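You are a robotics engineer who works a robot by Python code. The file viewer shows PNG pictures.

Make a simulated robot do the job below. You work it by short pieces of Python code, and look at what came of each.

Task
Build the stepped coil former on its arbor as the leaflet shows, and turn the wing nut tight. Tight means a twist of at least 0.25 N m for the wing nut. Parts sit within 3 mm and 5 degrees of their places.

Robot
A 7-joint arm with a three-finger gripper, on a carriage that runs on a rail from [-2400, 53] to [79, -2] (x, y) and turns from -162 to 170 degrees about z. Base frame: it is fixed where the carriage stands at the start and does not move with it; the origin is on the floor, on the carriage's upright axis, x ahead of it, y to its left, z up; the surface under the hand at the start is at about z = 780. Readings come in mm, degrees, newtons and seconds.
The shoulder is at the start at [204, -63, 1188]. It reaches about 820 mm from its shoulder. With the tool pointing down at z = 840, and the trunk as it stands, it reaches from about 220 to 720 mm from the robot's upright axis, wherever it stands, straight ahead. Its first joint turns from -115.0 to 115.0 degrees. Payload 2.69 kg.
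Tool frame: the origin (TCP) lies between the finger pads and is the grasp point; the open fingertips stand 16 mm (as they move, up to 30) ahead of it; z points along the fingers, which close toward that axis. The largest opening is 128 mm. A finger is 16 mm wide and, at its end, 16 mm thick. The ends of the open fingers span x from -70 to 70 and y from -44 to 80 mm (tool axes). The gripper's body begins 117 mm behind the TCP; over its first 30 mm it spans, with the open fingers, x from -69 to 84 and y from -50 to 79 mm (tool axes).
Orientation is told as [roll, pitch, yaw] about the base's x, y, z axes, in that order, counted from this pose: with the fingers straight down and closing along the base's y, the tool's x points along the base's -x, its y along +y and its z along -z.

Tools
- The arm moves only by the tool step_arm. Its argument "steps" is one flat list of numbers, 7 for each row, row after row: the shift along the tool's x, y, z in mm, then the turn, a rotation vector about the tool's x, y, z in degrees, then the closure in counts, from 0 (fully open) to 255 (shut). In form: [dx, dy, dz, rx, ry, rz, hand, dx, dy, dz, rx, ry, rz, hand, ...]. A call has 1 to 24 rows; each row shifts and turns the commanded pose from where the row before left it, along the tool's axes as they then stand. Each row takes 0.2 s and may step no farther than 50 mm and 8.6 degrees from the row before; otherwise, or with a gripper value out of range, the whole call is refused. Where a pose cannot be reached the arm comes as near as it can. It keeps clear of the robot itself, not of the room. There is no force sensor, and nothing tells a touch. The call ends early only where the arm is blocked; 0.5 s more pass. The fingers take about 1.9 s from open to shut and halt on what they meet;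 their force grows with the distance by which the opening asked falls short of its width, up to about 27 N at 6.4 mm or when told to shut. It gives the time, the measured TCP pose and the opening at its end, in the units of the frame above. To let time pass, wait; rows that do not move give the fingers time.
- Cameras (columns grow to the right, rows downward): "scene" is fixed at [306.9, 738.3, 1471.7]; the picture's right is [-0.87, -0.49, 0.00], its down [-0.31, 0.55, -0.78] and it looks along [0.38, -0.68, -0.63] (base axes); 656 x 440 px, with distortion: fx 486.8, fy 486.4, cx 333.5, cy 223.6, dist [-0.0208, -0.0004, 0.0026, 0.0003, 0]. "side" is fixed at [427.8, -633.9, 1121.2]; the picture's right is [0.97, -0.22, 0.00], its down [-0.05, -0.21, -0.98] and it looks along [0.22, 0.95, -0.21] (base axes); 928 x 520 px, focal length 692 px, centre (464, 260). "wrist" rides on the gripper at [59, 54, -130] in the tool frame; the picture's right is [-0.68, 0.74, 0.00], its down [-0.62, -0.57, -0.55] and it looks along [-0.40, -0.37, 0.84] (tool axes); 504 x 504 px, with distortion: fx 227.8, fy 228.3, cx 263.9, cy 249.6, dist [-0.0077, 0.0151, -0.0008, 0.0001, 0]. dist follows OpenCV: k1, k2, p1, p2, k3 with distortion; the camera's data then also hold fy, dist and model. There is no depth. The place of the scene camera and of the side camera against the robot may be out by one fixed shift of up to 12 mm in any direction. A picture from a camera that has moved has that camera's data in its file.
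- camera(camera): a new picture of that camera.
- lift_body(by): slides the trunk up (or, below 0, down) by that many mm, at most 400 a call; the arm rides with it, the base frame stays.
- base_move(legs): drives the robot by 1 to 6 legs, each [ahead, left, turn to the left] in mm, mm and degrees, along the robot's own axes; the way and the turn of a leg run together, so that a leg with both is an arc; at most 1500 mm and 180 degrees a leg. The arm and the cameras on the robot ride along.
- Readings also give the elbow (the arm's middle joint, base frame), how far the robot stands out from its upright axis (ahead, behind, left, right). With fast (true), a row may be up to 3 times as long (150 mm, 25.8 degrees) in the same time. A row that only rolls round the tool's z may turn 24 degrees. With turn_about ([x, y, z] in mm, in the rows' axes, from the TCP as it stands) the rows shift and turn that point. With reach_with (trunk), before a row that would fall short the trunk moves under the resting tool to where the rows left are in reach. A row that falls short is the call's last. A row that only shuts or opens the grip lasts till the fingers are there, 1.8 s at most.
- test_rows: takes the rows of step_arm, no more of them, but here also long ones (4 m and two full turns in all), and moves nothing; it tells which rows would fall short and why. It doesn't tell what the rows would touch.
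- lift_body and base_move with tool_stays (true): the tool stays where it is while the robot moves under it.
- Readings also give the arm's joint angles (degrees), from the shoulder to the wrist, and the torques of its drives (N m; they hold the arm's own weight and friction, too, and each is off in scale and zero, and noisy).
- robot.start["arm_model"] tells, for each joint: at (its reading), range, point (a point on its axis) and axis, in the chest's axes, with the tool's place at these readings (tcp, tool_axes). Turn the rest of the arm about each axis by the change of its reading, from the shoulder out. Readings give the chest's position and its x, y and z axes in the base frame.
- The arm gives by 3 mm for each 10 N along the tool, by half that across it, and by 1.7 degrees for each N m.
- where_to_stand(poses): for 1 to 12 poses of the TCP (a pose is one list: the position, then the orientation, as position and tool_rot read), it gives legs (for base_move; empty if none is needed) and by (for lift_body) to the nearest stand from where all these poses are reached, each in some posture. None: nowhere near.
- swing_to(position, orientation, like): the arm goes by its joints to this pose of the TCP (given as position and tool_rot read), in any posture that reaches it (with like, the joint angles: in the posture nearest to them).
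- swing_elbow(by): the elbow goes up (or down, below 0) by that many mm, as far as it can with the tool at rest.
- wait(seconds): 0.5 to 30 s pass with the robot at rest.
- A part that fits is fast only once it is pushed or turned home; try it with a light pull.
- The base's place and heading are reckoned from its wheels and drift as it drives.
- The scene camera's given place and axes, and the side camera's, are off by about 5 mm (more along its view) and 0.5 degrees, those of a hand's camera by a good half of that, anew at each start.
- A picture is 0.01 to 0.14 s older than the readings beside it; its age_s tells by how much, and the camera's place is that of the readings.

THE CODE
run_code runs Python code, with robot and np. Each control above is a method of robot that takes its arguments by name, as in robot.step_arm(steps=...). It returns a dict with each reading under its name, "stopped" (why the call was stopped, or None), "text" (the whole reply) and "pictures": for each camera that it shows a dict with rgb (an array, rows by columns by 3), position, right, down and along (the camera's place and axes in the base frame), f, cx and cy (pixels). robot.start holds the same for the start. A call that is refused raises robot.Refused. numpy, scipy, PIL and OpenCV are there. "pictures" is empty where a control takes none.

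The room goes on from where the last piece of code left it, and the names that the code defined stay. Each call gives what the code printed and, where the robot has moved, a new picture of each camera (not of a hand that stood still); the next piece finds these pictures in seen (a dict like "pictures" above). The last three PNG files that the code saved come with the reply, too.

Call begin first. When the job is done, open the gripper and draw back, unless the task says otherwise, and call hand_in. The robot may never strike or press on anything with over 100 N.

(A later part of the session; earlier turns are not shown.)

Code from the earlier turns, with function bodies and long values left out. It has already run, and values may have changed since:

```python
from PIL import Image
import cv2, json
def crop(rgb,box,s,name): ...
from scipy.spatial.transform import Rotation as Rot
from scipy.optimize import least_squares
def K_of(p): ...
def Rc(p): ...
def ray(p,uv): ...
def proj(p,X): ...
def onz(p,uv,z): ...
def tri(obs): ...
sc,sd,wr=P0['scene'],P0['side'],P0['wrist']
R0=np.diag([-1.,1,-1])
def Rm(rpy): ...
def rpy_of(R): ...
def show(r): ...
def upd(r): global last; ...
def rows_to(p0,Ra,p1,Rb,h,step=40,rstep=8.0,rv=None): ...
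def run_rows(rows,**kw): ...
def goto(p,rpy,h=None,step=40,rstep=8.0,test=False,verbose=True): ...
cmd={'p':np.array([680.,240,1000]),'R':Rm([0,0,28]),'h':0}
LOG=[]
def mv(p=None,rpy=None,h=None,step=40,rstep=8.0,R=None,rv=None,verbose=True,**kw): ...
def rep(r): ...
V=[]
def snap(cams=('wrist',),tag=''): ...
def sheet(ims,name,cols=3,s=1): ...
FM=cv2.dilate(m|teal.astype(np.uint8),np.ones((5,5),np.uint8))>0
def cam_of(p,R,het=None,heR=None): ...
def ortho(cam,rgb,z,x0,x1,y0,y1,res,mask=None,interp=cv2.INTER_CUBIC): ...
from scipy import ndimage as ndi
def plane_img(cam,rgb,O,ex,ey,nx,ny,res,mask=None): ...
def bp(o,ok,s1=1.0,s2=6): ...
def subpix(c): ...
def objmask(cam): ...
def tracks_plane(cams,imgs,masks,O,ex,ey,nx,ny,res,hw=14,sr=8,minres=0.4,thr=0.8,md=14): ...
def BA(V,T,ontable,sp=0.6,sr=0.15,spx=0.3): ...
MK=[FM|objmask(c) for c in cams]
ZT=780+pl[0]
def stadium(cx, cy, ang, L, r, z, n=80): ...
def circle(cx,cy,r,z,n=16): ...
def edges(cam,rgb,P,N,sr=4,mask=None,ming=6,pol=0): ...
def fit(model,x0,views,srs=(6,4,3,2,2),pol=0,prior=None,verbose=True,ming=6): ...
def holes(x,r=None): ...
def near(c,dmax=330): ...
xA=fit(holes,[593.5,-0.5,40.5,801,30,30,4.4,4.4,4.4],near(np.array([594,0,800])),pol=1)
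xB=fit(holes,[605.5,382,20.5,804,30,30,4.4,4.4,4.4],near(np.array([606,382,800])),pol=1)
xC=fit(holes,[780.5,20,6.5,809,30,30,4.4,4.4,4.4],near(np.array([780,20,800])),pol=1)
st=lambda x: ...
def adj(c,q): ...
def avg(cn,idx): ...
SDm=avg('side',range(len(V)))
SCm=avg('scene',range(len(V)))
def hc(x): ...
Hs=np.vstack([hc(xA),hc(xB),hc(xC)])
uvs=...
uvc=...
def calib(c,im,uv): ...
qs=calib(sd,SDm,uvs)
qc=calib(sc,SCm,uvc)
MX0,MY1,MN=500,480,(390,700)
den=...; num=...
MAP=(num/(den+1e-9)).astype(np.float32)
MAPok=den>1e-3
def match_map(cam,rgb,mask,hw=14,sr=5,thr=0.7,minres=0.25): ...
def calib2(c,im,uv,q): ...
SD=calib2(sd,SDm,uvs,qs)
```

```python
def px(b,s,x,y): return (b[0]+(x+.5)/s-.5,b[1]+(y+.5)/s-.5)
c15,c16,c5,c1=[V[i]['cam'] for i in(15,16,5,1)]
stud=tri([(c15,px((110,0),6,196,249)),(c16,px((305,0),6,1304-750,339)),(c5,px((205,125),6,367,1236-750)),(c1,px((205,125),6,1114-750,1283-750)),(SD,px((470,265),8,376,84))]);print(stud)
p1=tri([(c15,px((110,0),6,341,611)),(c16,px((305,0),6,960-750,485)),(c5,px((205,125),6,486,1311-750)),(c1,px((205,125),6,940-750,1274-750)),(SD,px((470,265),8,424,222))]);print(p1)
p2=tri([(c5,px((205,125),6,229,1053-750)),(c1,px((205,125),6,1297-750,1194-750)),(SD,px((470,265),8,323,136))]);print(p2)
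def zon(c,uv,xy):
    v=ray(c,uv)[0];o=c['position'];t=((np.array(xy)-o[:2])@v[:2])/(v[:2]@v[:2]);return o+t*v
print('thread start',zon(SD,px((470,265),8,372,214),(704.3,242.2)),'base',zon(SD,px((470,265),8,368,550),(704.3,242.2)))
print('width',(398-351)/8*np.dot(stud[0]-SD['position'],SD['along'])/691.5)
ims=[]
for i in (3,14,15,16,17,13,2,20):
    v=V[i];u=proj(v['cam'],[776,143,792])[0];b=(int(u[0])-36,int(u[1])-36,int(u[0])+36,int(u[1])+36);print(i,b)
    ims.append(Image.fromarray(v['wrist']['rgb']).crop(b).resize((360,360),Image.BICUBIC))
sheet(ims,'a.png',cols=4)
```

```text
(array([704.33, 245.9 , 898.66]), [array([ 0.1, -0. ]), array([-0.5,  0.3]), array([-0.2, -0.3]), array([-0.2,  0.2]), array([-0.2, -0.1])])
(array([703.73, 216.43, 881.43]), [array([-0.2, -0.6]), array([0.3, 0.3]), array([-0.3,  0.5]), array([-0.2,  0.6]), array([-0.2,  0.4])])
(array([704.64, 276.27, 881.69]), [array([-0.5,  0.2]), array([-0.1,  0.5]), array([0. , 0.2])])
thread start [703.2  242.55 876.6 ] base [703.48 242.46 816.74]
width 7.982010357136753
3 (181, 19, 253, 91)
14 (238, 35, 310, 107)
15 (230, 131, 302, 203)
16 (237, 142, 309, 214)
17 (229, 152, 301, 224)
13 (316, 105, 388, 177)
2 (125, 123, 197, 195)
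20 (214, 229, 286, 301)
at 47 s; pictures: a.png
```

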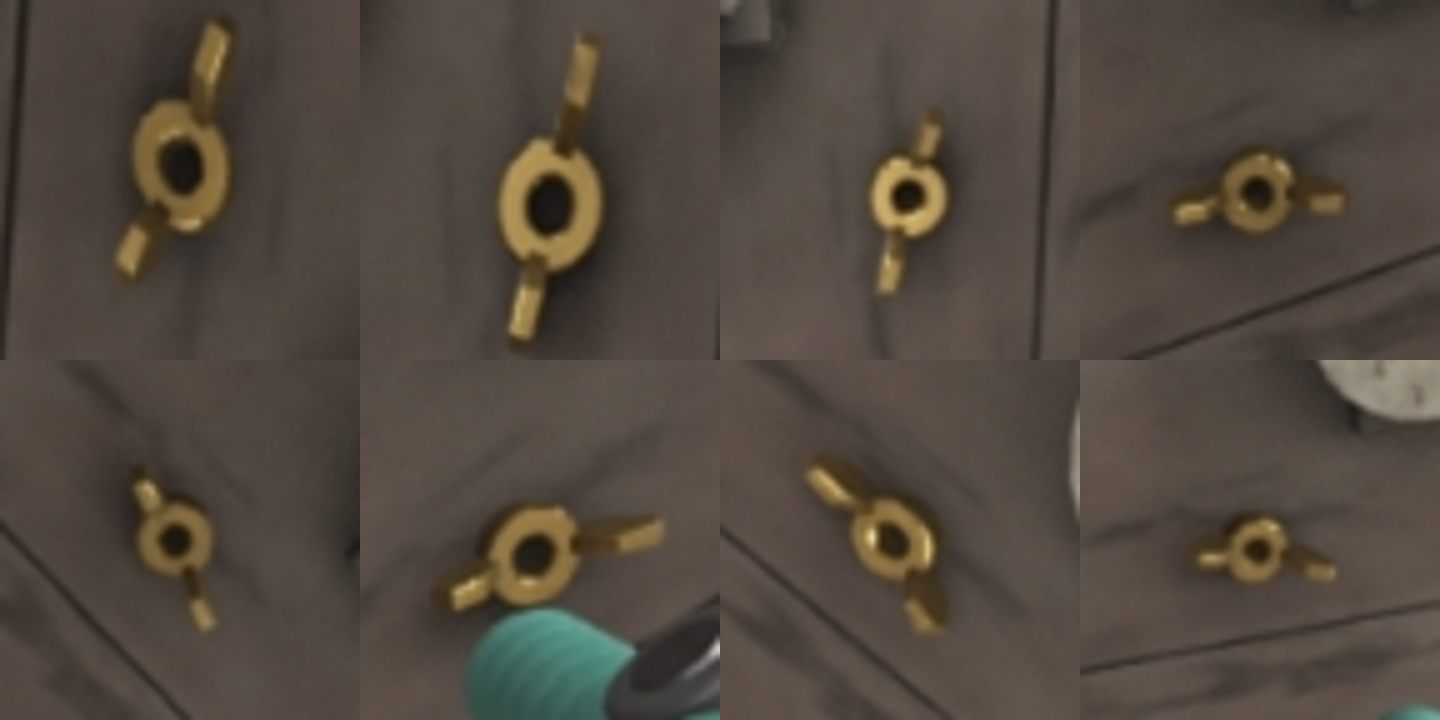

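```python
def grip(h,n=1):
    r=run_rows([[0,0,0,0,0,0,h]]*n);cmd['h']=h;LOG.append((cmd['p'].copy(),cmd['R'].copy(),h,r));return r
mv([594,0,900],[0,0,-12])
G=[]
for h in (0,80,130,160,190,220,255):
    r=grip(h);d=snap(('wrist','side','scene'));G.append(d);print(h,r['opening'],r['time_s'])
u=proj(SD,[594,0,900])[0];print(u)
b=(int(u[0])-100,int(u[1])-140,int(u[0])+100,int(u[1])+60)
ims=[]
for d in G:
    im=np.array(Image.fromarray(d['side']['rgb']).crop(b).resize((400,400),Image.BICUBIC))
    ims.append(im)
sheet(ims,'a.png',cols=4)
sheet([d['wrist']['rgb'] for d in G],'b.png',cols=4,s=0.75)
```

```text
cmd [594.   0. 900.] [  0.   0. -12.] err [2.2 0.8 0.5] [ 0.24  0.15 -0.1 ] chest [76.6, -2.3, 1208.8] op 128.2 q [39.8, -12.8, 42.6, 122.6, -3.9, 17.3, 8.3] t 48.5
0 128.2 48.9
80 88.1 49.9
130 62.8 50.7
160 47.8 51.5
190 33.0 52.3
220 18.0 53.1
255 2.6 53.9
[483.81 336.64]
at 54 s; pictures: scene, wrist, side, a.png, b.png
```

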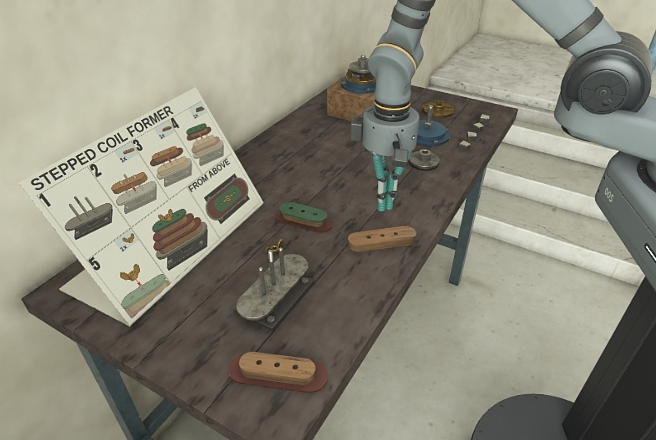

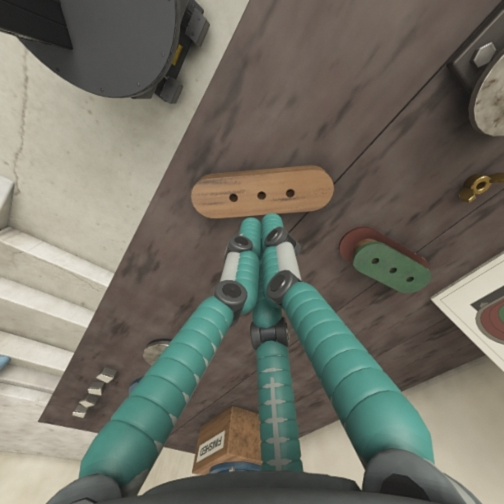

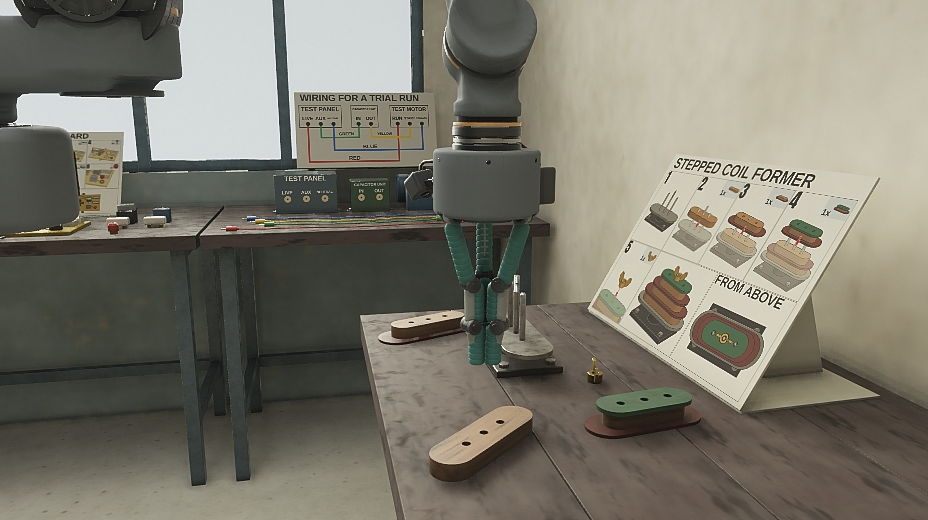

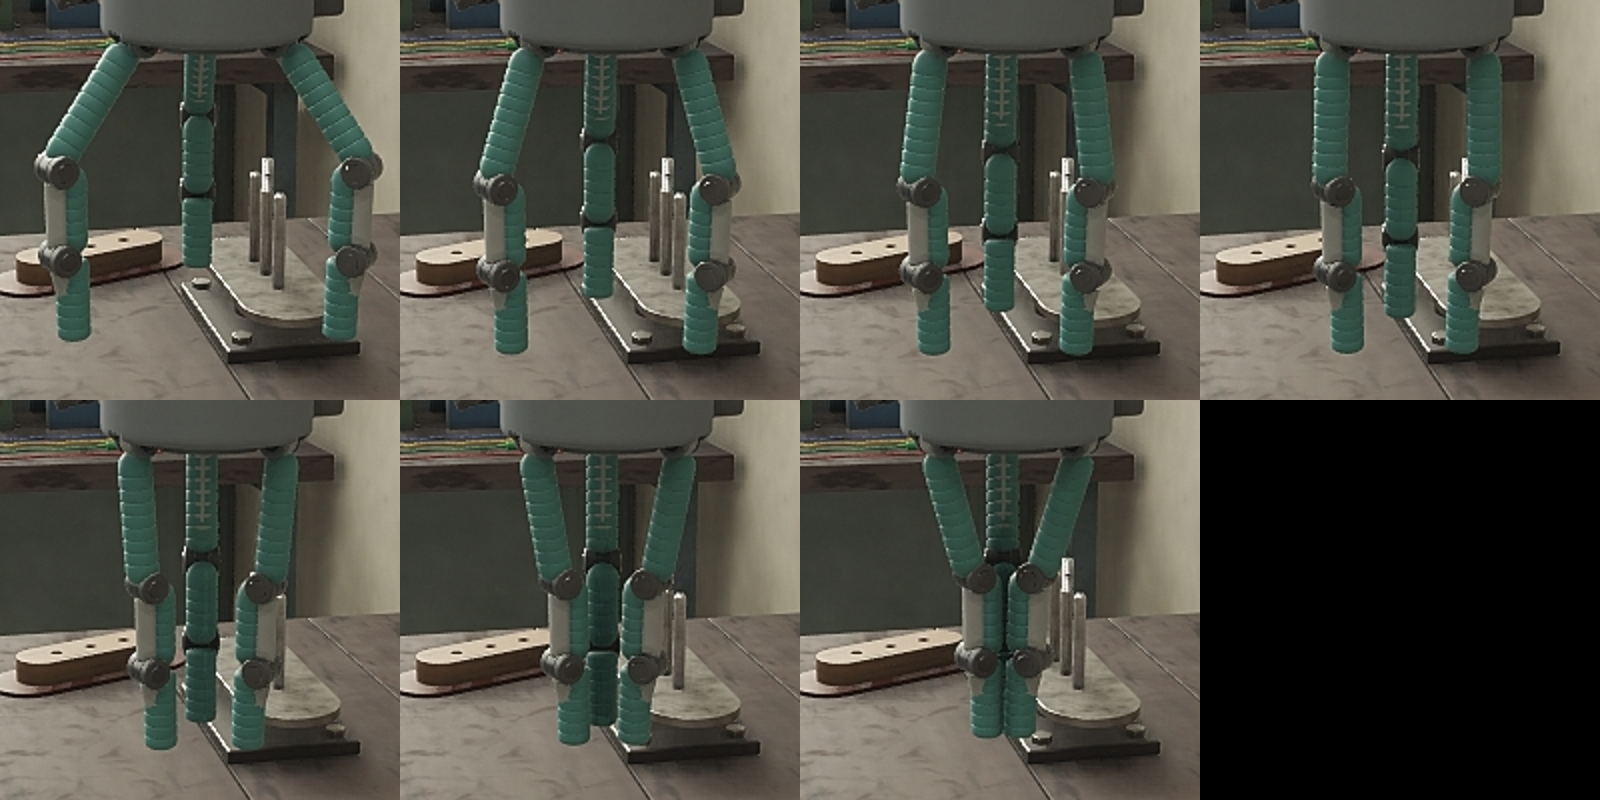

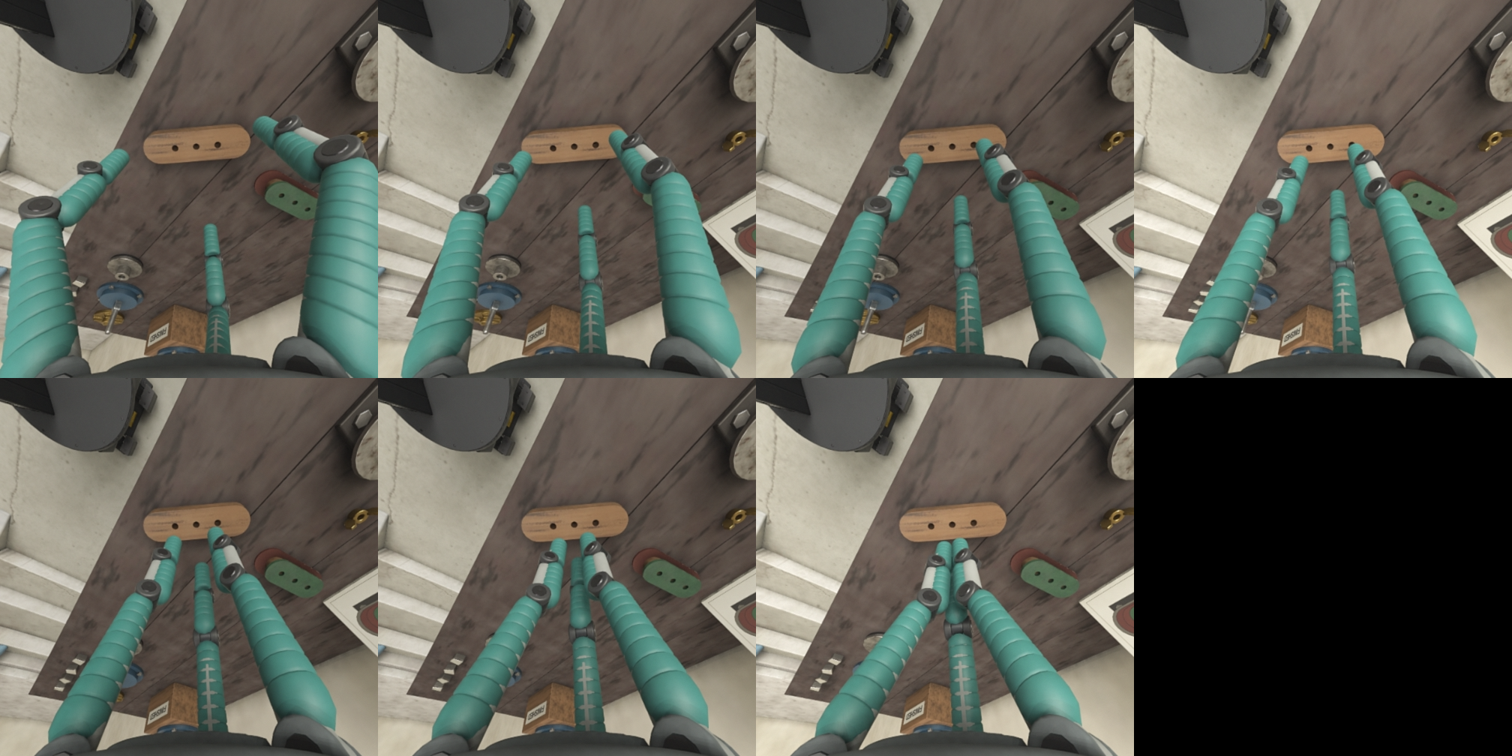

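```python
def fmask(rgb):
    w=rgb.astype(float)
    t=((w[...,1]>w[...,0]+14)&(w[...,2]>w[...,0]+9)).astype(np.uint8)
    t=cv2.morphologyEx(t,cv2.MORPH_OPEN,np.ones((3,3),np.uint8))
    t=cv2.morphologyEx(t,cv2.MORPH_CLOSE,np.ones((15,15),np.uint8))
    t[462:]=1
    return cv2.dilate(t,np.ones((9,9),np.uint8))>0
def woodmask(rgb):
    w=cv2.GaussianBlur(rgb,(0,0),1).astype(float)
    return cv2.dilate(((w[...,0]>1.45*w[...,2])|(w[...,1]>w[...,0]+8)).astype(np.uint8),np.ones((7,7),np.uint8))>0
def loc(d,verbose=True):
    rgb=d['wrist']['rgb'];q=np.zeros(6)
    def pose(q): return d['p']+q[:3],Rot.from_rotvec(q[3:],degrees=True).as_matrix()@d['R']
    for it in range(2):
        cam=cam_of(*pose(q))
        Xs,U=match_map(cam,rgb,fmask(rgb)|objmask(cam)|woodmask(rgb),hw=12,sr=6 if it==0 else 3,thr=0.75)
        if len(Xs)<5: print('few',len(Xs)); break
        s=least_squares(lambda q:np.r_[(proj(cam_of(*pose(q)),Xs)-U).ravel()/0.2,q[:3]/2,q[3:]/0.5],q,loss='soft_l1');q=s.x
    d['pt'],d['Rt']=pose(q);d['cam']=cam_of(d['pt'],d['Rt']);d['q']=q
    if verbose and len(Xs)>=5:
        sdv=np.sqrt(np.diag(np.linalg.inv(s.jac.T@s.jac)))
        print('loc n',len(Xs),'dev',q,'sd',sdv[:3],'res',np.median(np.abs(s.fun))*0.2)
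    return d
for d in G[::3]: loc(d)
d=G[0]
ops=[128.2,88.1,62.8,47.8,33,18,2.6]
def fing(op):
    rho=op/2+8
    return np.array([[0,rho],[rho*.866,-rho/2],[-rho*.866,-rho/2]])
for g,op in zip(G,ops):
    w=cv2.GaussianBlur(g['side']['rgb'],(0,0),0.5).astype(float);t=(w[...,1]-w[...,0])
    out=[]
    for f in fing(op)[1:]:
        zz=np.arange(5,40,0.1)
        P=d['pt']+np.c_[np.tile(f,(len(zz),1)),zz]@d['Rt'].T+[-1.5,-6.5,0]
        uv=proj(SD,P);pr=ndi.map_coordinates(t,[uv[:,1],uv[:,0]],order=1)
        out.append(zz[np.argmax(pr<(pr[:50].mean()+pr[-20:].mean())/2)])
        P=d['pt']+np.c_[np.tile(f,(len(zz),1))+np.c_[zz-22.5,0*zz],zz*0+10]@d['Rt'].T
        uv=proj(SD,P);pr=ndi.map_coordinates(t,[uv[:,1],uv[:,0]],order=1)>12
        out.append(((zz-22.5)[pr].min().round(1),(zz-22.5)[pr].max().round(1)))
    print(op,out)
```

```text
loc n 115 dev [ 0.8   0.31 -0.78  0.11  0.16  0.04] sd [0.07 0.1  0.08] res 0.0825941372008856
loc n 95 dev [ 0.78  0.34 -0.8   0.09  0.16  0.06] sd [0.07 0.08 0.08] res 0.1029793249379054
loc n 85 dev [ 0.85  0.3  -0.78  0.13  0.2   0.07] sd [0.08 0.1  0.08] res 0.13187544112051341
128.2 [np.float64(13.49999999999997), (np.float64(-7.4), np.float64(7.9)), np.float64(13.899999999999968), (np.float64(-7.4), np.float64(8.7))]
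88.1 [np.float64(23.699999999999932), (np.float64(-7.0), np.float64(8.3)), np.float64(24.49999999999993), (np.float64(-7.8), np.float64(8.3))]
62.8 [np.float64(26.699999999999925), (np.float64(-7.0), np.float64(8.5)), np.float64(27.499999999999922), (np.float64(-7.7), np.float64(8.0))]
47.8 [np.float64(27.499999999999922), (np.float64(-6.8), np.float64(8.5)), np.float64(27.699999999999918), (np.float64(-7.7), np.float64(8.1))]
33 [np.float64(27.19999999999992), (np.float64(-17.5), np.float64(8.2)), np.float64(27.39999999999992), (np.float64(-7.5), np.float64(17.4))]
18 [np.float64(26.199999999999925), (np.float64(-17.5), np.float64(8.2)), np.float64(26.199999999999925), (np.float64(-7.5), np.float64(17.4))]
2.6 [np.float64(24.299999999999933), (np.float64(-17.5), np.float64(8.5)), np.float64(24.299999999999933), (np.float64(-7.6), np.float64(17.4))]
at 54 s; pictures: none, as the robot has not moved
```

```python
grip(57)
r=robot.lift_body(by=-130,tool_stays=True);upd(r);rep(r)
d=loc(snap())
def gpose(c,yaw,w):
    rho=(w+16)/1.5;R=Rm([0,0,yaw]);return np.array([c[0],c[1],0])-R[:,1]*rho/4
gA=gpose(xA,xA[2],44.2);print(gA)
mv([gA[0],gA[1],860],[0,0,xA[2]]);d=loc(snap())
```

```text
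cmd [594.   0. 900.] [  0.   0. -12.] err [1.8 1.  0.9] [0.04 0.2  0.1 ] chest [75.7, -2.2, 1079.1] op 99.5 q [40.6, -14.2, 20.9, 118.4, -12.4, 47.6, 0.9] t 58.0
loc n 116 dev [ 0.73  0.3  -0.07  0.06  0.14  0.07] sd [0.07 0.08 0.08] res 0.10416629684812051
[600.66  -8.16   0.  ]
cmd [600.66  -8.16 860.  ] [ 0.    0.   40.47] err [ 2.04 -0.34 -0.6 ] [0.08 0.07 0.23] chest [75.8, -2.3, 1079.1] op 99.5 q [47.4, -22.6, 28.3, 118.1, -10.1, 39.0, -47.6] t 59.9
loc n 130 dev [ 1.38  0.56 -0.86 -0.02 -0.05  0.28] sd [0.04 0.06 0.04] res 0.08314189207484901
at 60 s; pictures: scene, wrist, side
```

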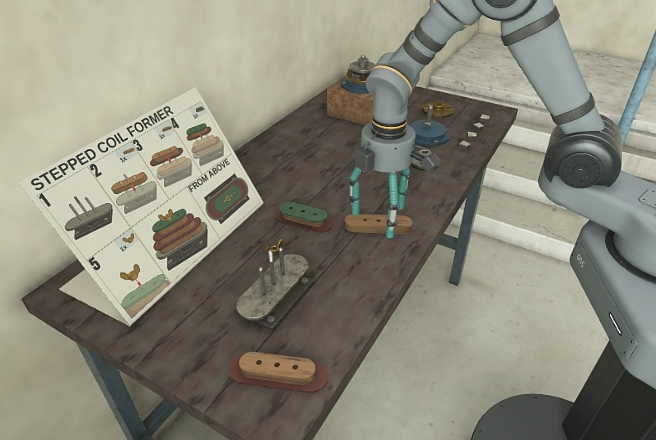

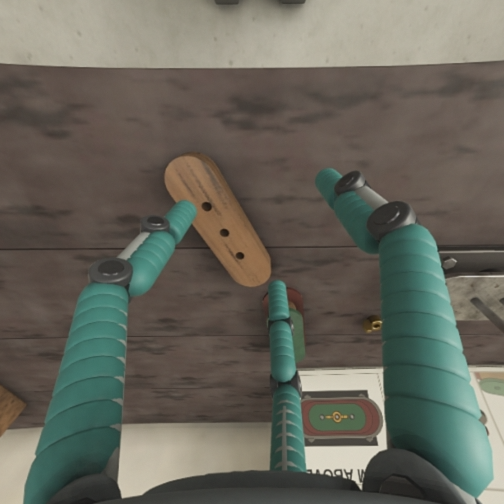

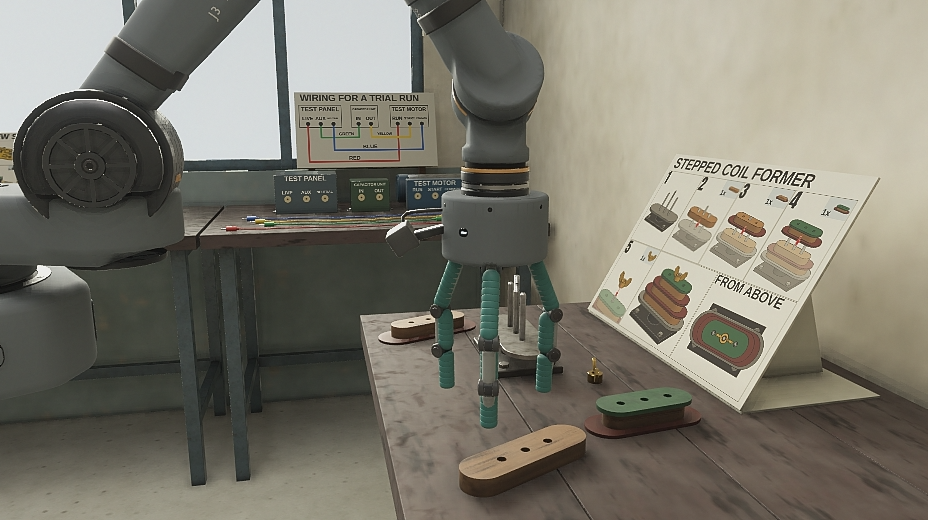

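```python
print(len(V));sheet([V[-3]['wrist']['rgb'],V[-2]['wrist']['rgb'],V[-1]['wrist']['rgb']],'a.png',cols=3)
print(LOG[-1][3]['text'])
o,_=ortho(V[-1]['cam'],V[-1]['wrist']['rgb'],798.6,500,750,-150,100,0.5)
o2,_=ortho(V[-2]['cam'],V[-2]['wrist']['rgb'],798.6,500,750,-150,100,0.5)
sheet([o2,o],'b.png',cols=2)
```

```text
33
time_s: 59.9
position: [602.7, -8.5, 859.4]
tool_rot: [0.1, 0.0, 40.7]
opening: 99.5
joint angles: [47.4, -22.6, 28.3, 118.1, -10.1, 39.0, -47.6]
joint torques: [0.59, -0.42, -11.32, -3.63, 0.04, -0.07, 0.09]
elbow: [444.3, -16.4, 1316.3]
joints allow a turn about the tool's z of: [240.0, -130.0]
trunk travel left (down, up): [-695.0, 295.0]
robot x, y, heading: [77.3, -3.5, 28.1]
stands out: [536.0, 2405.0, 1416.0, 312.0]
chest position: [75.8, -2.3, 1079.1]
chest axes: [[0.8838, 0.4679, -0.0001], [-0.4679, 0.8838, 0.0], [0.0001, 0.0001, 1.0]]
at 60 s; pictures: a.png, b.png
```

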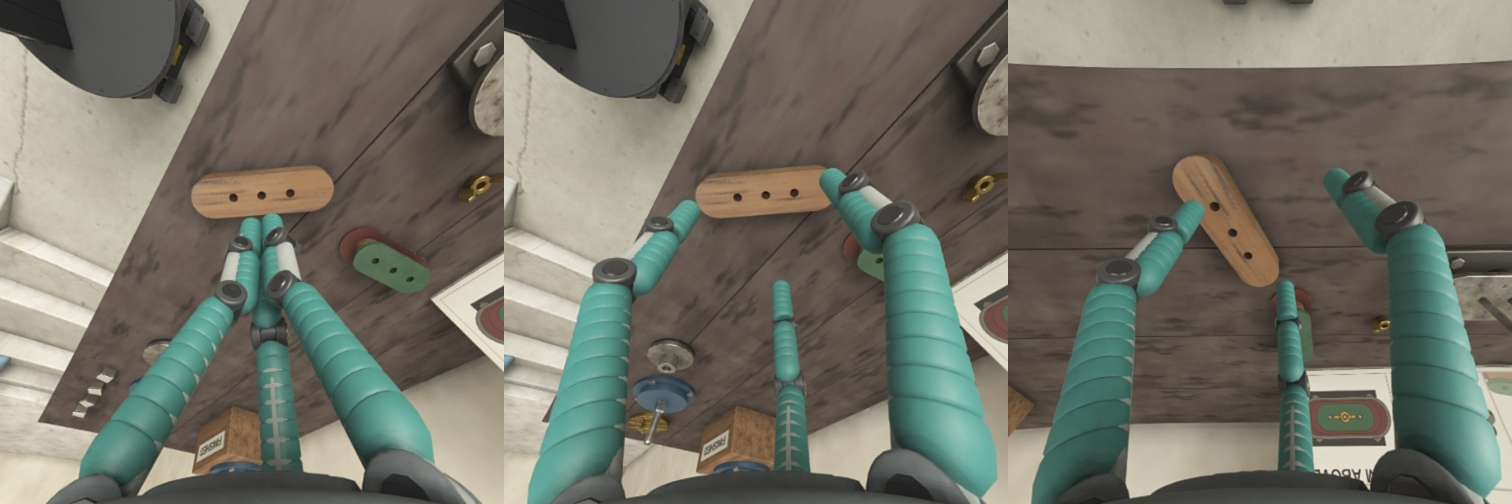

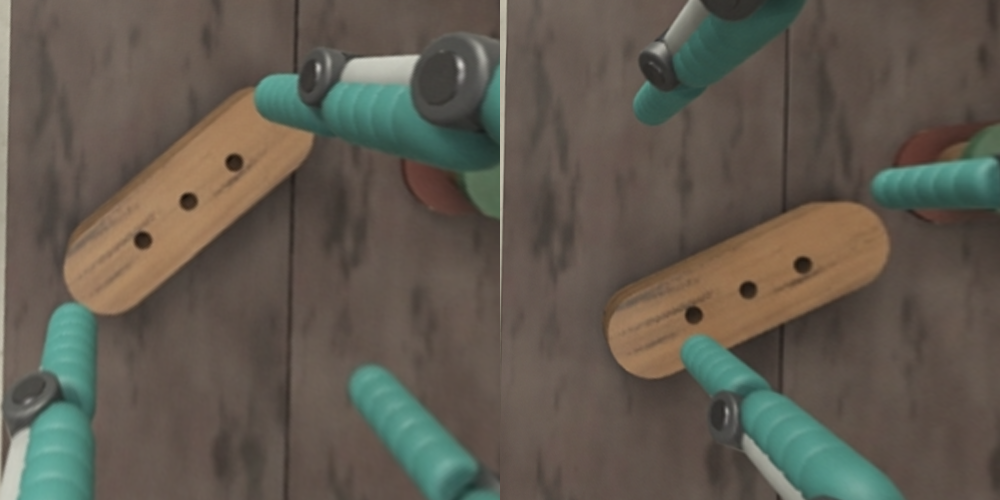

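```python
def blk(x,L,r,z):
    P1,N1=holes([x[0],x[1],x[2],z,30,30,4.38,4.38,4.38]);P2,N2=stadium(x[0],x[1],x[2],L,r,z,40)
    return np.vstack([P1,P2]),np.vstack([N1,N2])
d=V[-1]
xA2=fit(lambda x:blk(x,150,22.1,798.6),[624,-45,24.5],[(d['cam'],d['wrist']['rgb'],fmask(d['wrist']['rgb']))])
d=snap(('wrist','side','scene'))
df=np.abs(d['scene']['rgb'].astype(int)-SCm).max(2);df2=np.abs(d['side']['rgb'].astype(int)-SDm).max(2)
Image.fromarray(np.clip(np.vstack([np.pad(df,((0,0),(0,928-656))),df2])*4,0,255).astype(np.uint8)).save('a.png')
gA=gpose(xA2,xA2[2],44.2);print(gA)
mv([gA[0],gA[1],860],[0,0,xA2[2]],step=10,rstep=4);d=loc(snap())
xA3=fit(lambda x:blk(x,150,22.1,798.6),xA2,[(d['cam'],d['wrist']['rgb'],fmask(d['wrist']['rgb']))])
```

```text
fit [623.95 -44.86  24.63] n 82 med 0.06
[628.14 -53.98   0.  ]
cmd [628.14 -53.98 860.  ] [ 0.    0.   24.63] err [-0.94  0.08 -0.6 ] [-0.17  0.14  0.17] chest [75.7, -2.3, 1079.1] op 99.5 q [48.6, -16.7, 32.2, 110.0, -11.7, 44.1, -40.0] t 61.6
loc n 102 dev [-0.19  0.   -0.83 -0.12  0.08  0.07] sd [0.04 0.06 0.05] res 0.08401961260075552
fit [623.92 -44.82  24.7 ] n 85 med 0.08
at 62 s; pictures: scene, wrist, side, a.png
```

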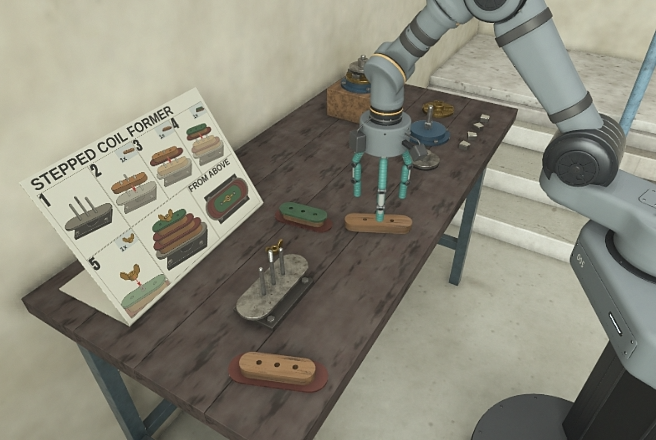

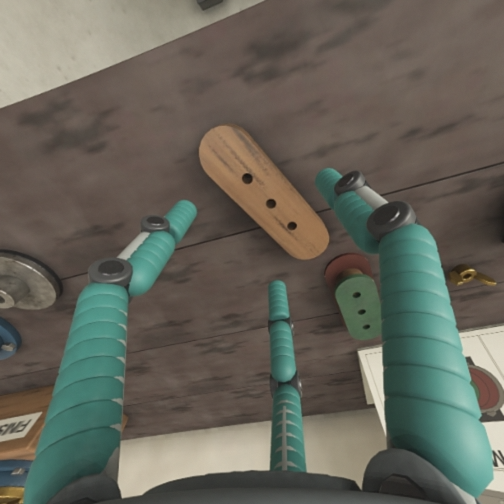

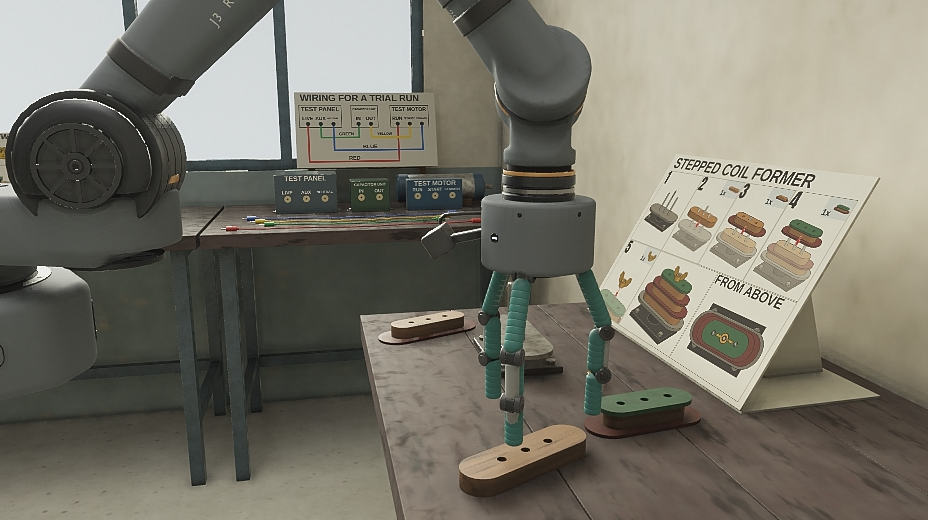

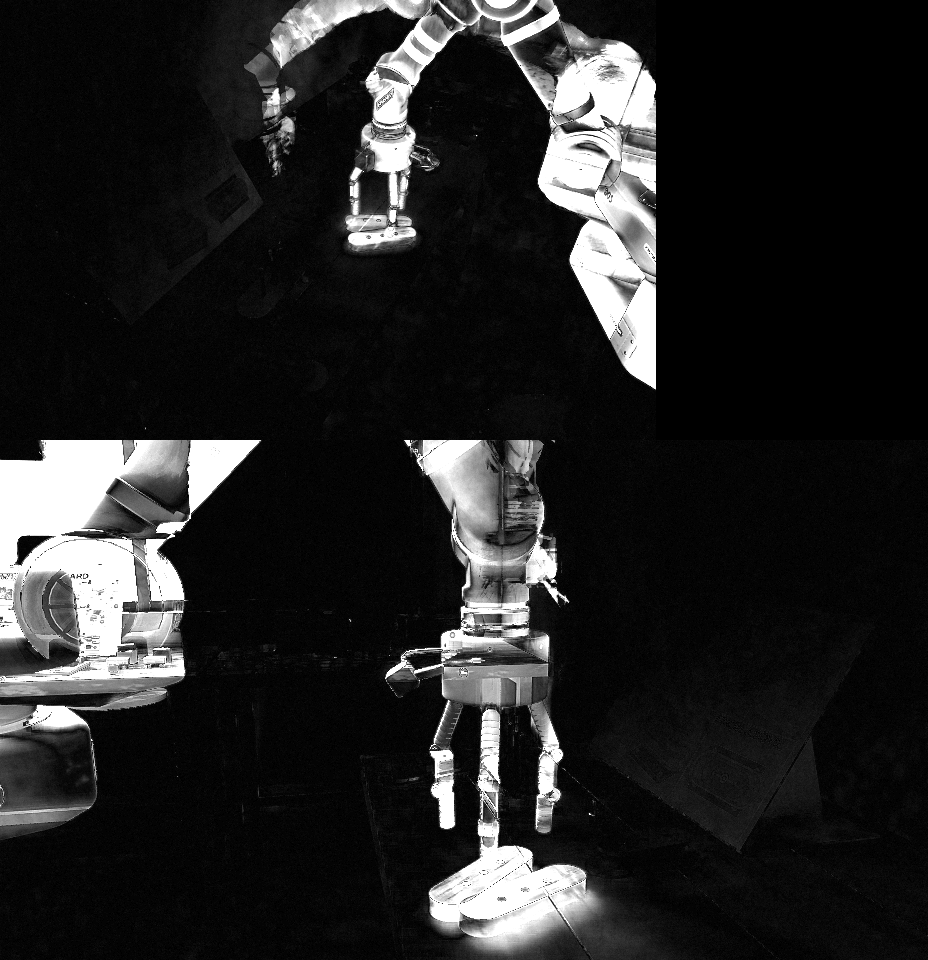

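```python
mv([gA[0],gA[1],813.5],step=10);d=loc(snap())
x=fit(lambda x:blk(x,150,22.1,798.6),xA3,[(d['cam'],d['wrist']['rgb'],fmask(d['wrist']['rgb']))])
if np.abs(x-xA3).max()<1:
    grip(115);r=grip(255);rep(r)
    d=loc(snap());x=fit(lambda x:blk(x,150,22.1,798.6),xA3,[(d['cam'],d['wrist']['rgb'],fmask(d['wrist']['rgb']))])
    print(d['Rt'].T@(np.array([x[0],x[1],798.6])-d['pt']))
```

```text
cmd [628.14 -53.98 813.5 ] [ 0.    0.   24.63] err [ 1.46 -0.62  0.7 ] [-0.31 -0.03  0.17] chest [75.7, -2.3, 1079.1] op 99.5 q [48.3, -16.4, 39.2, 111.1, -9.3, 34.6, -37.3] t 63.1
loc n 88 dev [ 1.26  0.17 -0.59 -0.21  0.12  0.19] sd [0.03 0.05 0.04] res 0.11010862707300362
fit [623.92 -44.86  24.69] n 86 med 0.09
cmd [628.14 -53.98 813.5 ] [ 0.    0.   24.63] err [ 1.36 -0.62  0.9 ] [-0.22  0.01  0.17] chest [75.7, -2.3, 1079.1] op 63.4 q [48.4, -16.5, 39.1, 111.2, -9.3, 34.6, -37.3] t 64.9
loc n 100 dev [ 1.08  0.19 -0.13 -0.18  0.07  0.19] sd [0.03 0.04 0.04] res 0.11551255306115138
fit [623.62 -44.83  24.95] n 74 med 0.1
[ 1.28 10.51 14.75]
at 65 s; pictures: scene, wrist, side
```

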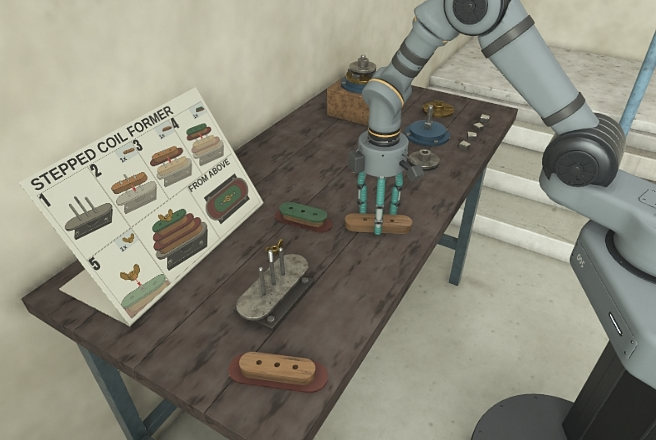

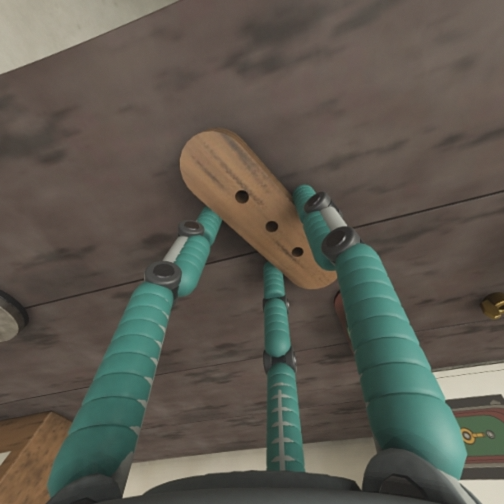

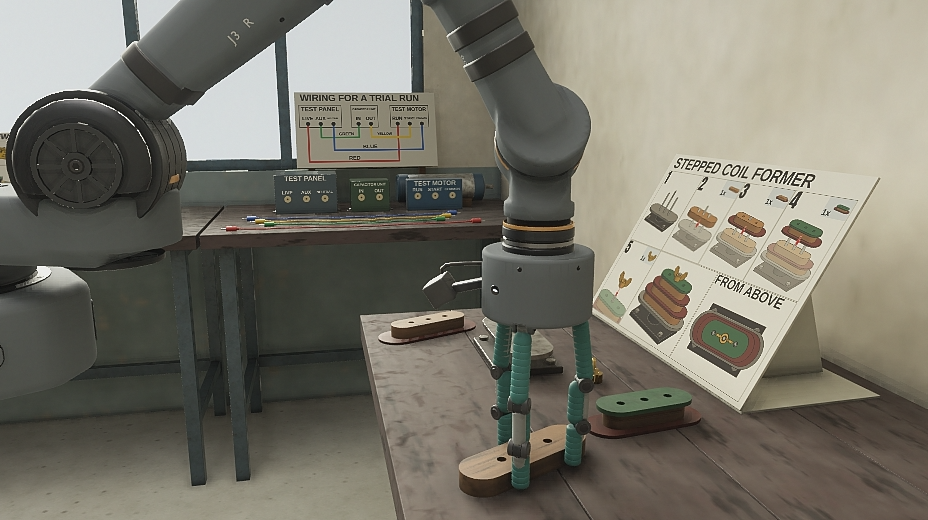

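```python
def inhand(d,L,r,x0,extra=None,verbose=True):
    cam=cam_of(np.zeros(3),R0);rgb=d['wrist']['rgb']
    P,N=blk([0,0,0],L,r,0)
    def model(x):
        R=Rot.from_rotvec(x[3:],degrees=True).as_matrix();return P@R.T+x[:3],N@R.T
    mk=fmask(rgb) if extra is None else extra
    x=fit(model,x0,[(cam,rgb,mk)],srs=(4,3,2,2),verbose=verbose);d['ih']=x;d['ihm']=model
    if 'pt' in d:
        Rw=d['Rt']@R0.T;d['bc']=d['pt']+Rw@x[:3];d['bR']=Rw@Rot.from_rotvec(x[3:],degrees=True).as_matrix()
    return x
def overlay(cam,rgb,P,box,s,col=(255,0,0)):
    im=np.array(Image.fromarray(rgb).crop(box).resize((int((box[2]-box[0])*s),int((box[3]-box[1])*s)),Image.BICUBIC))
    for u in proj(cam,P):
        cv2.circle(im,(int(round(((u[0]+.5-box[0])*s-.5)*16)),int(round(((u[1]+.5-box[1])*s-.5)*16))),20,col,-1,cv2.LINE_AA,4)
    return im
ih=inhand(d,150,22.1,np.array([-1.28,10.5,-14.75,0,0,0]))
ARB=np.array([704.3,246.05]);AY=88.9
mv([gA[0],gA[1],850],step=10);mv([gA[0],gA[1],965],step=25)
Rw=Rm([0,0,AY])@R0.T;t=ARB-(Rw@ih[:3])[:2]
mv([t[0],t[1],965],[0,0,AY],step=25,rstep=6)
mv([t[0],t[1],942],step=8)
d=loc(snap(('wrist','side','scene')));ih=inhand(d,150,22.1,ih)
def status(d,th):
    b=d['bc']-d['bR'][:,2]*th;e=Rot.from_matrix(d['bR']).as_euler('xyz',degrees=True)
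    tilt=Rot.from_matrix(d['bR']@Rot.from_euler('z',-AY,degrees=True).as_matrix()).as_rotvec(degrees=True)
    print('bottom centre',b,'off',b[:2]-ARB,'rot err',tilt);return b,tilt
b,tl=status(d,18)
Image.fromarray(overlay(cam_of(np.zeros(3),R0),d['wrist']['rgb'],d['ihm'](ih)[0],(160,110,360,310),5)).save('a.png')
```

```text
fit [ -1.24  10.47 -14.9   -0.08  -0.18   0.14] n 74 med 0.1
cmd [628.14 -53.98 850.  ] [ 0.    0.   24.63] err [ 1.66 -0.22  0.1 ] [-0.22  0.01  0.17] chest [75.7, -2.4, 1079.1] op 63.4 q [48.2, -16.1, 33.8, 110.0, -11.2, 42.0, -39.5] t 66.2
cmd [628.14 -53.98 965.  ] [ 0.    0.   24.63] err [ 0.66 -0.82  1.1 ] [-0.31 -0.03  0.17] chest [75.7, -2.3, 1079.1] op 63.4 q [47.4, -15.0, 20.8, 99.9, -19.5, 69.8, -48.3] t 67.5
cmd [714.79 247.09 965.  ] [ 0.   0.  88.9] err [1.01 0.41 1.  ] [-0.1 -0.1 -0.1] chest [75.7, -2.4, 1079.1] op 63.4 q [19.5, -16.4, 48.6, 49.2, -30.5, 98.9, -94.2] t 70.6
cmd [714.79 247.09 942.  ] [ 0.   0.  88.9] err [1.11 0.91 0.1 ] [0.  0.2 0.2] chest [75.8, -2.4, 1079.1] op 63.4 q [21.0, -18.3, 49.5, 53.1, -27.7, 92.6, -91.4] t 71.5
loc n 106 dev [ 0.54  1.69 -0.58 -0.03  0.04  0.13] sd [0.12 0.12 0.06] res 0.11302258074618976
fit [ -1.25  10.48 -14.88   0.34  -0.15   0.14] n 73 med 0.08
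bottom centre [704.7  247.74 908.55] off [0.4  1.69] rot err [0.13 0.38 0.27]
at 72 s; pictures: scene, wrist, side, a.png
```

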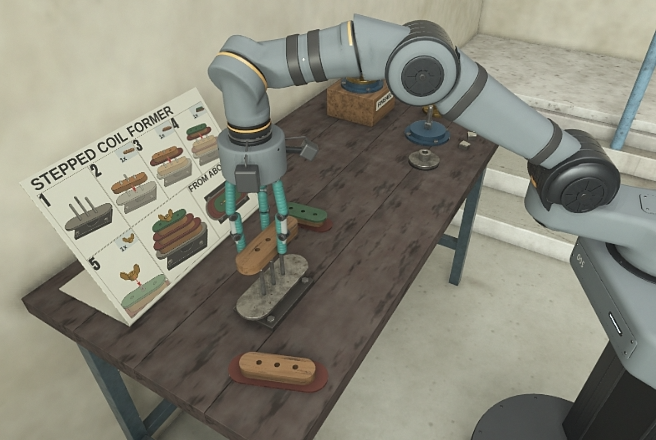

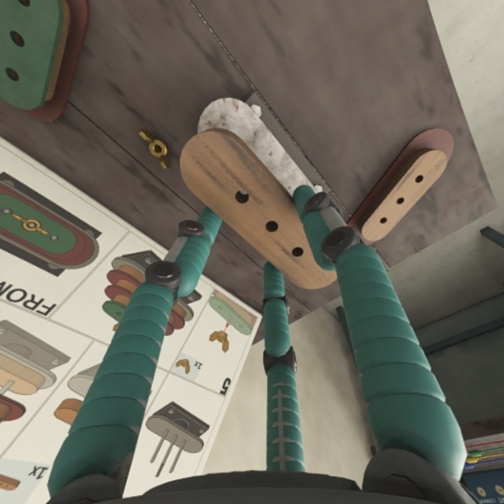

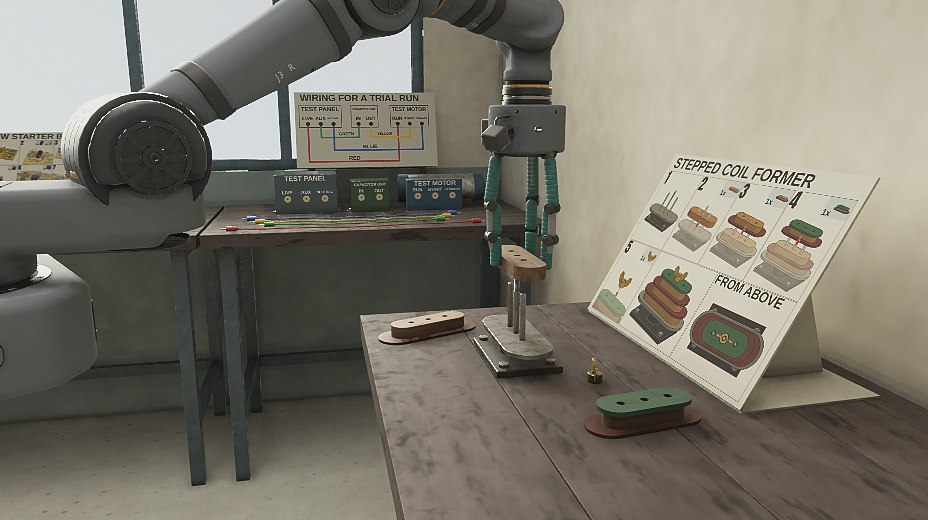

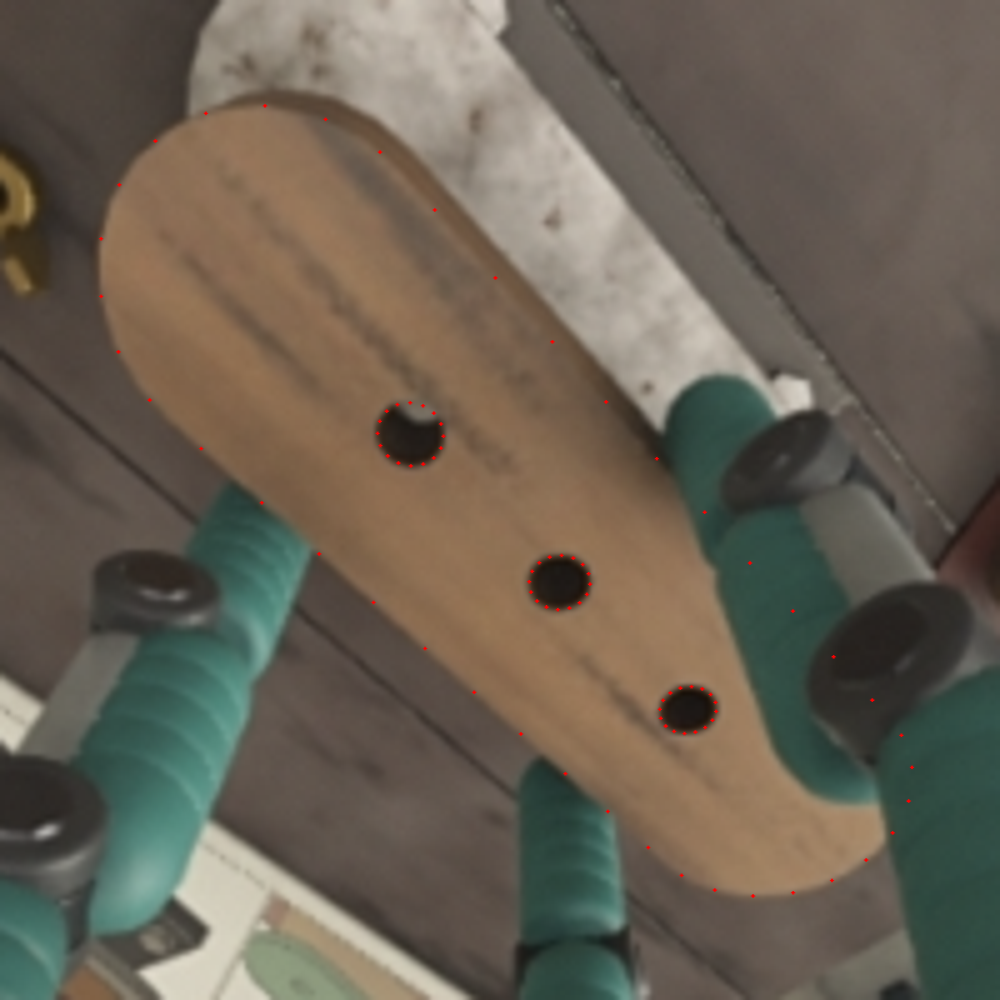

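```python
def look(L,r,th):
    global ih
    d=loc(snap(('wrist','side')),verbose=False);ih=inhand(d,L,r,ih);b,tl=status(d,th);return d,b,tl
def correct(b,tl,z,gain=1.0,rot=True):
    dp=np.r_[(ARB-b[:2])*gain,z-b[2]]
    R=cmd['R'];p=cmd['p']+dp
    if rot:
        dR=Rot.from_rotvec([0,0,-tl[2]*gain],degrees=True).as_matrix();R=dR@R;p=p+(dR@(cmd['p']-b)-(cmd['p']-b))
    return mv(p,R=R,step=3,verbose=False)
correct(b,tl,902);d,b,tl=look(150,22.1,18)
for i in range(4):
    if np.linalg.norm(b[:2]-ARB)<0.25: break
    correct(b,tl,900.5,0.9);d,b,tl=look(150,22.1,18)
```

```text
fit [ -1.24  10.46 -14.91   0.33  -0.17   0.17] n 73 med 0.08
bottom centre [704.49 244.94 902.42] off [ 0.19 -1.11] rot err [ 0.14  0.31 -0.13]
fit [ -1.25  10.48 -14.88   0.43  -0.16   0.16] n 73 med 0.07
bottom centre [704.2  245.98 899.65] off [-0.1  -0.07] rot err [ 0.09  0.43 -0.16]
at 73 s; pictures: scene, wrist, side
```

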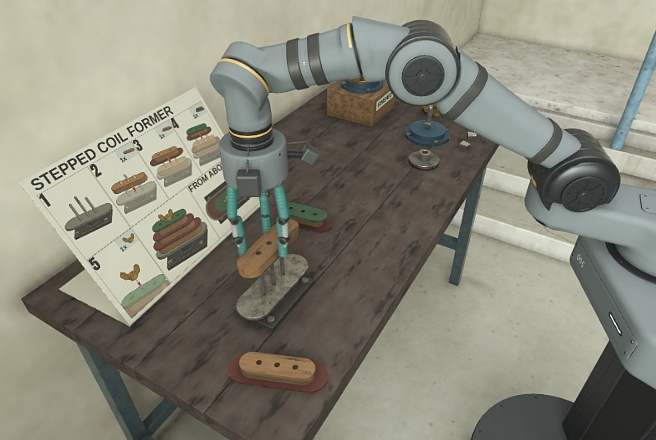

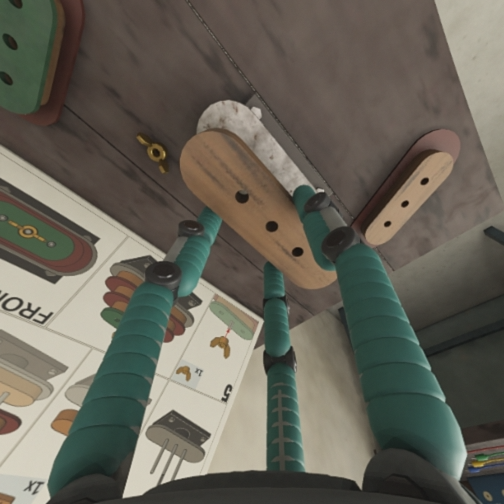

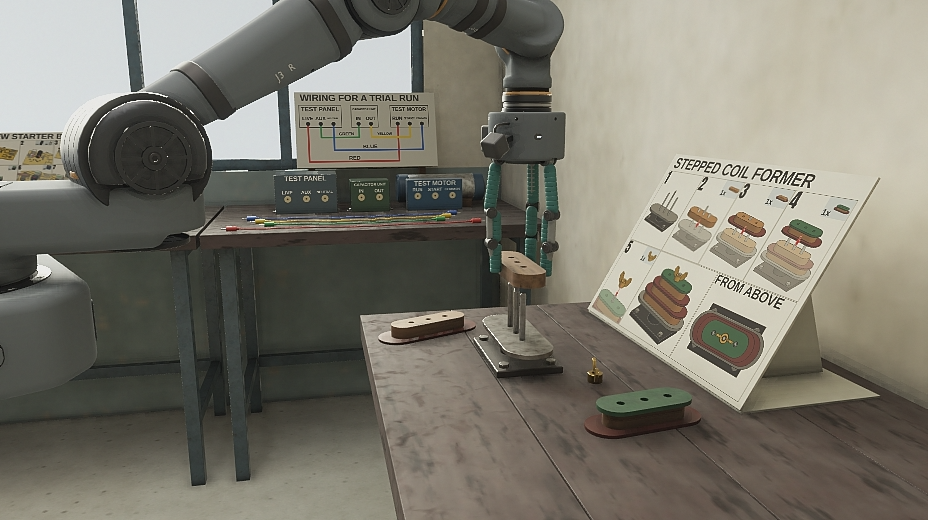

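```python
def descend(zs,L,r,th,tol=1.3):
    global d,b,tl
    ih0=ih.copy()
    for z in zs:
        correct(b,tl,z,0.5,rot=False);d,b,tl=look(L,r,th)
        if b[2]-z>tol or abs(ih[2]-ih0[2])>0.7: print('LAG',b[2]-z,ih-ih0);return False
    return True
descend([896.5,893,885,879,875],150,22.1,18)
```

```text
fit [ -1.25  10.48 -14.89   0.3   -0.14   0.17] n 72 med 0.08
bottom centre [704.67 245.75 896.69] off [ 0.37 -0.3 ] rot err [ 0.05  0.34 -0.18]
fit [ -1.26  10.49 -14.84   0.37  -0.13   0.17] n 72 med 0.08
bottom centre [704.61 246.14 893.52] off [0.31 0.09] rot err [ 0.04  0.38 -0.12]
fit [ -1.27  10.49 -14.91   0.2   -0.19   0.18] n 73 med 0.09
bottom centre [703.85 246.23 884.68] off [-0.45  0.18] rot err [ 0.07  0.19 -0.13]
fit [ -1.27  10.52 -14.84   0.41  -0.13   0.16] n 72 med 0.13
bottom centre [703.73 246.38 879.45] off [-0.57  0.33] rot err [ 0.11  0.41 -0.13]
fit [ -1.23  10.47 -14.77   0.69  -0.04   0.12] n 73 med 0.11
bottom centre [703.86 246.46 875.28] off [-0.44  0.41] rot err [-0.02  0.69 -0.18]
at 77 s; pictures: scene, wrist, side
```

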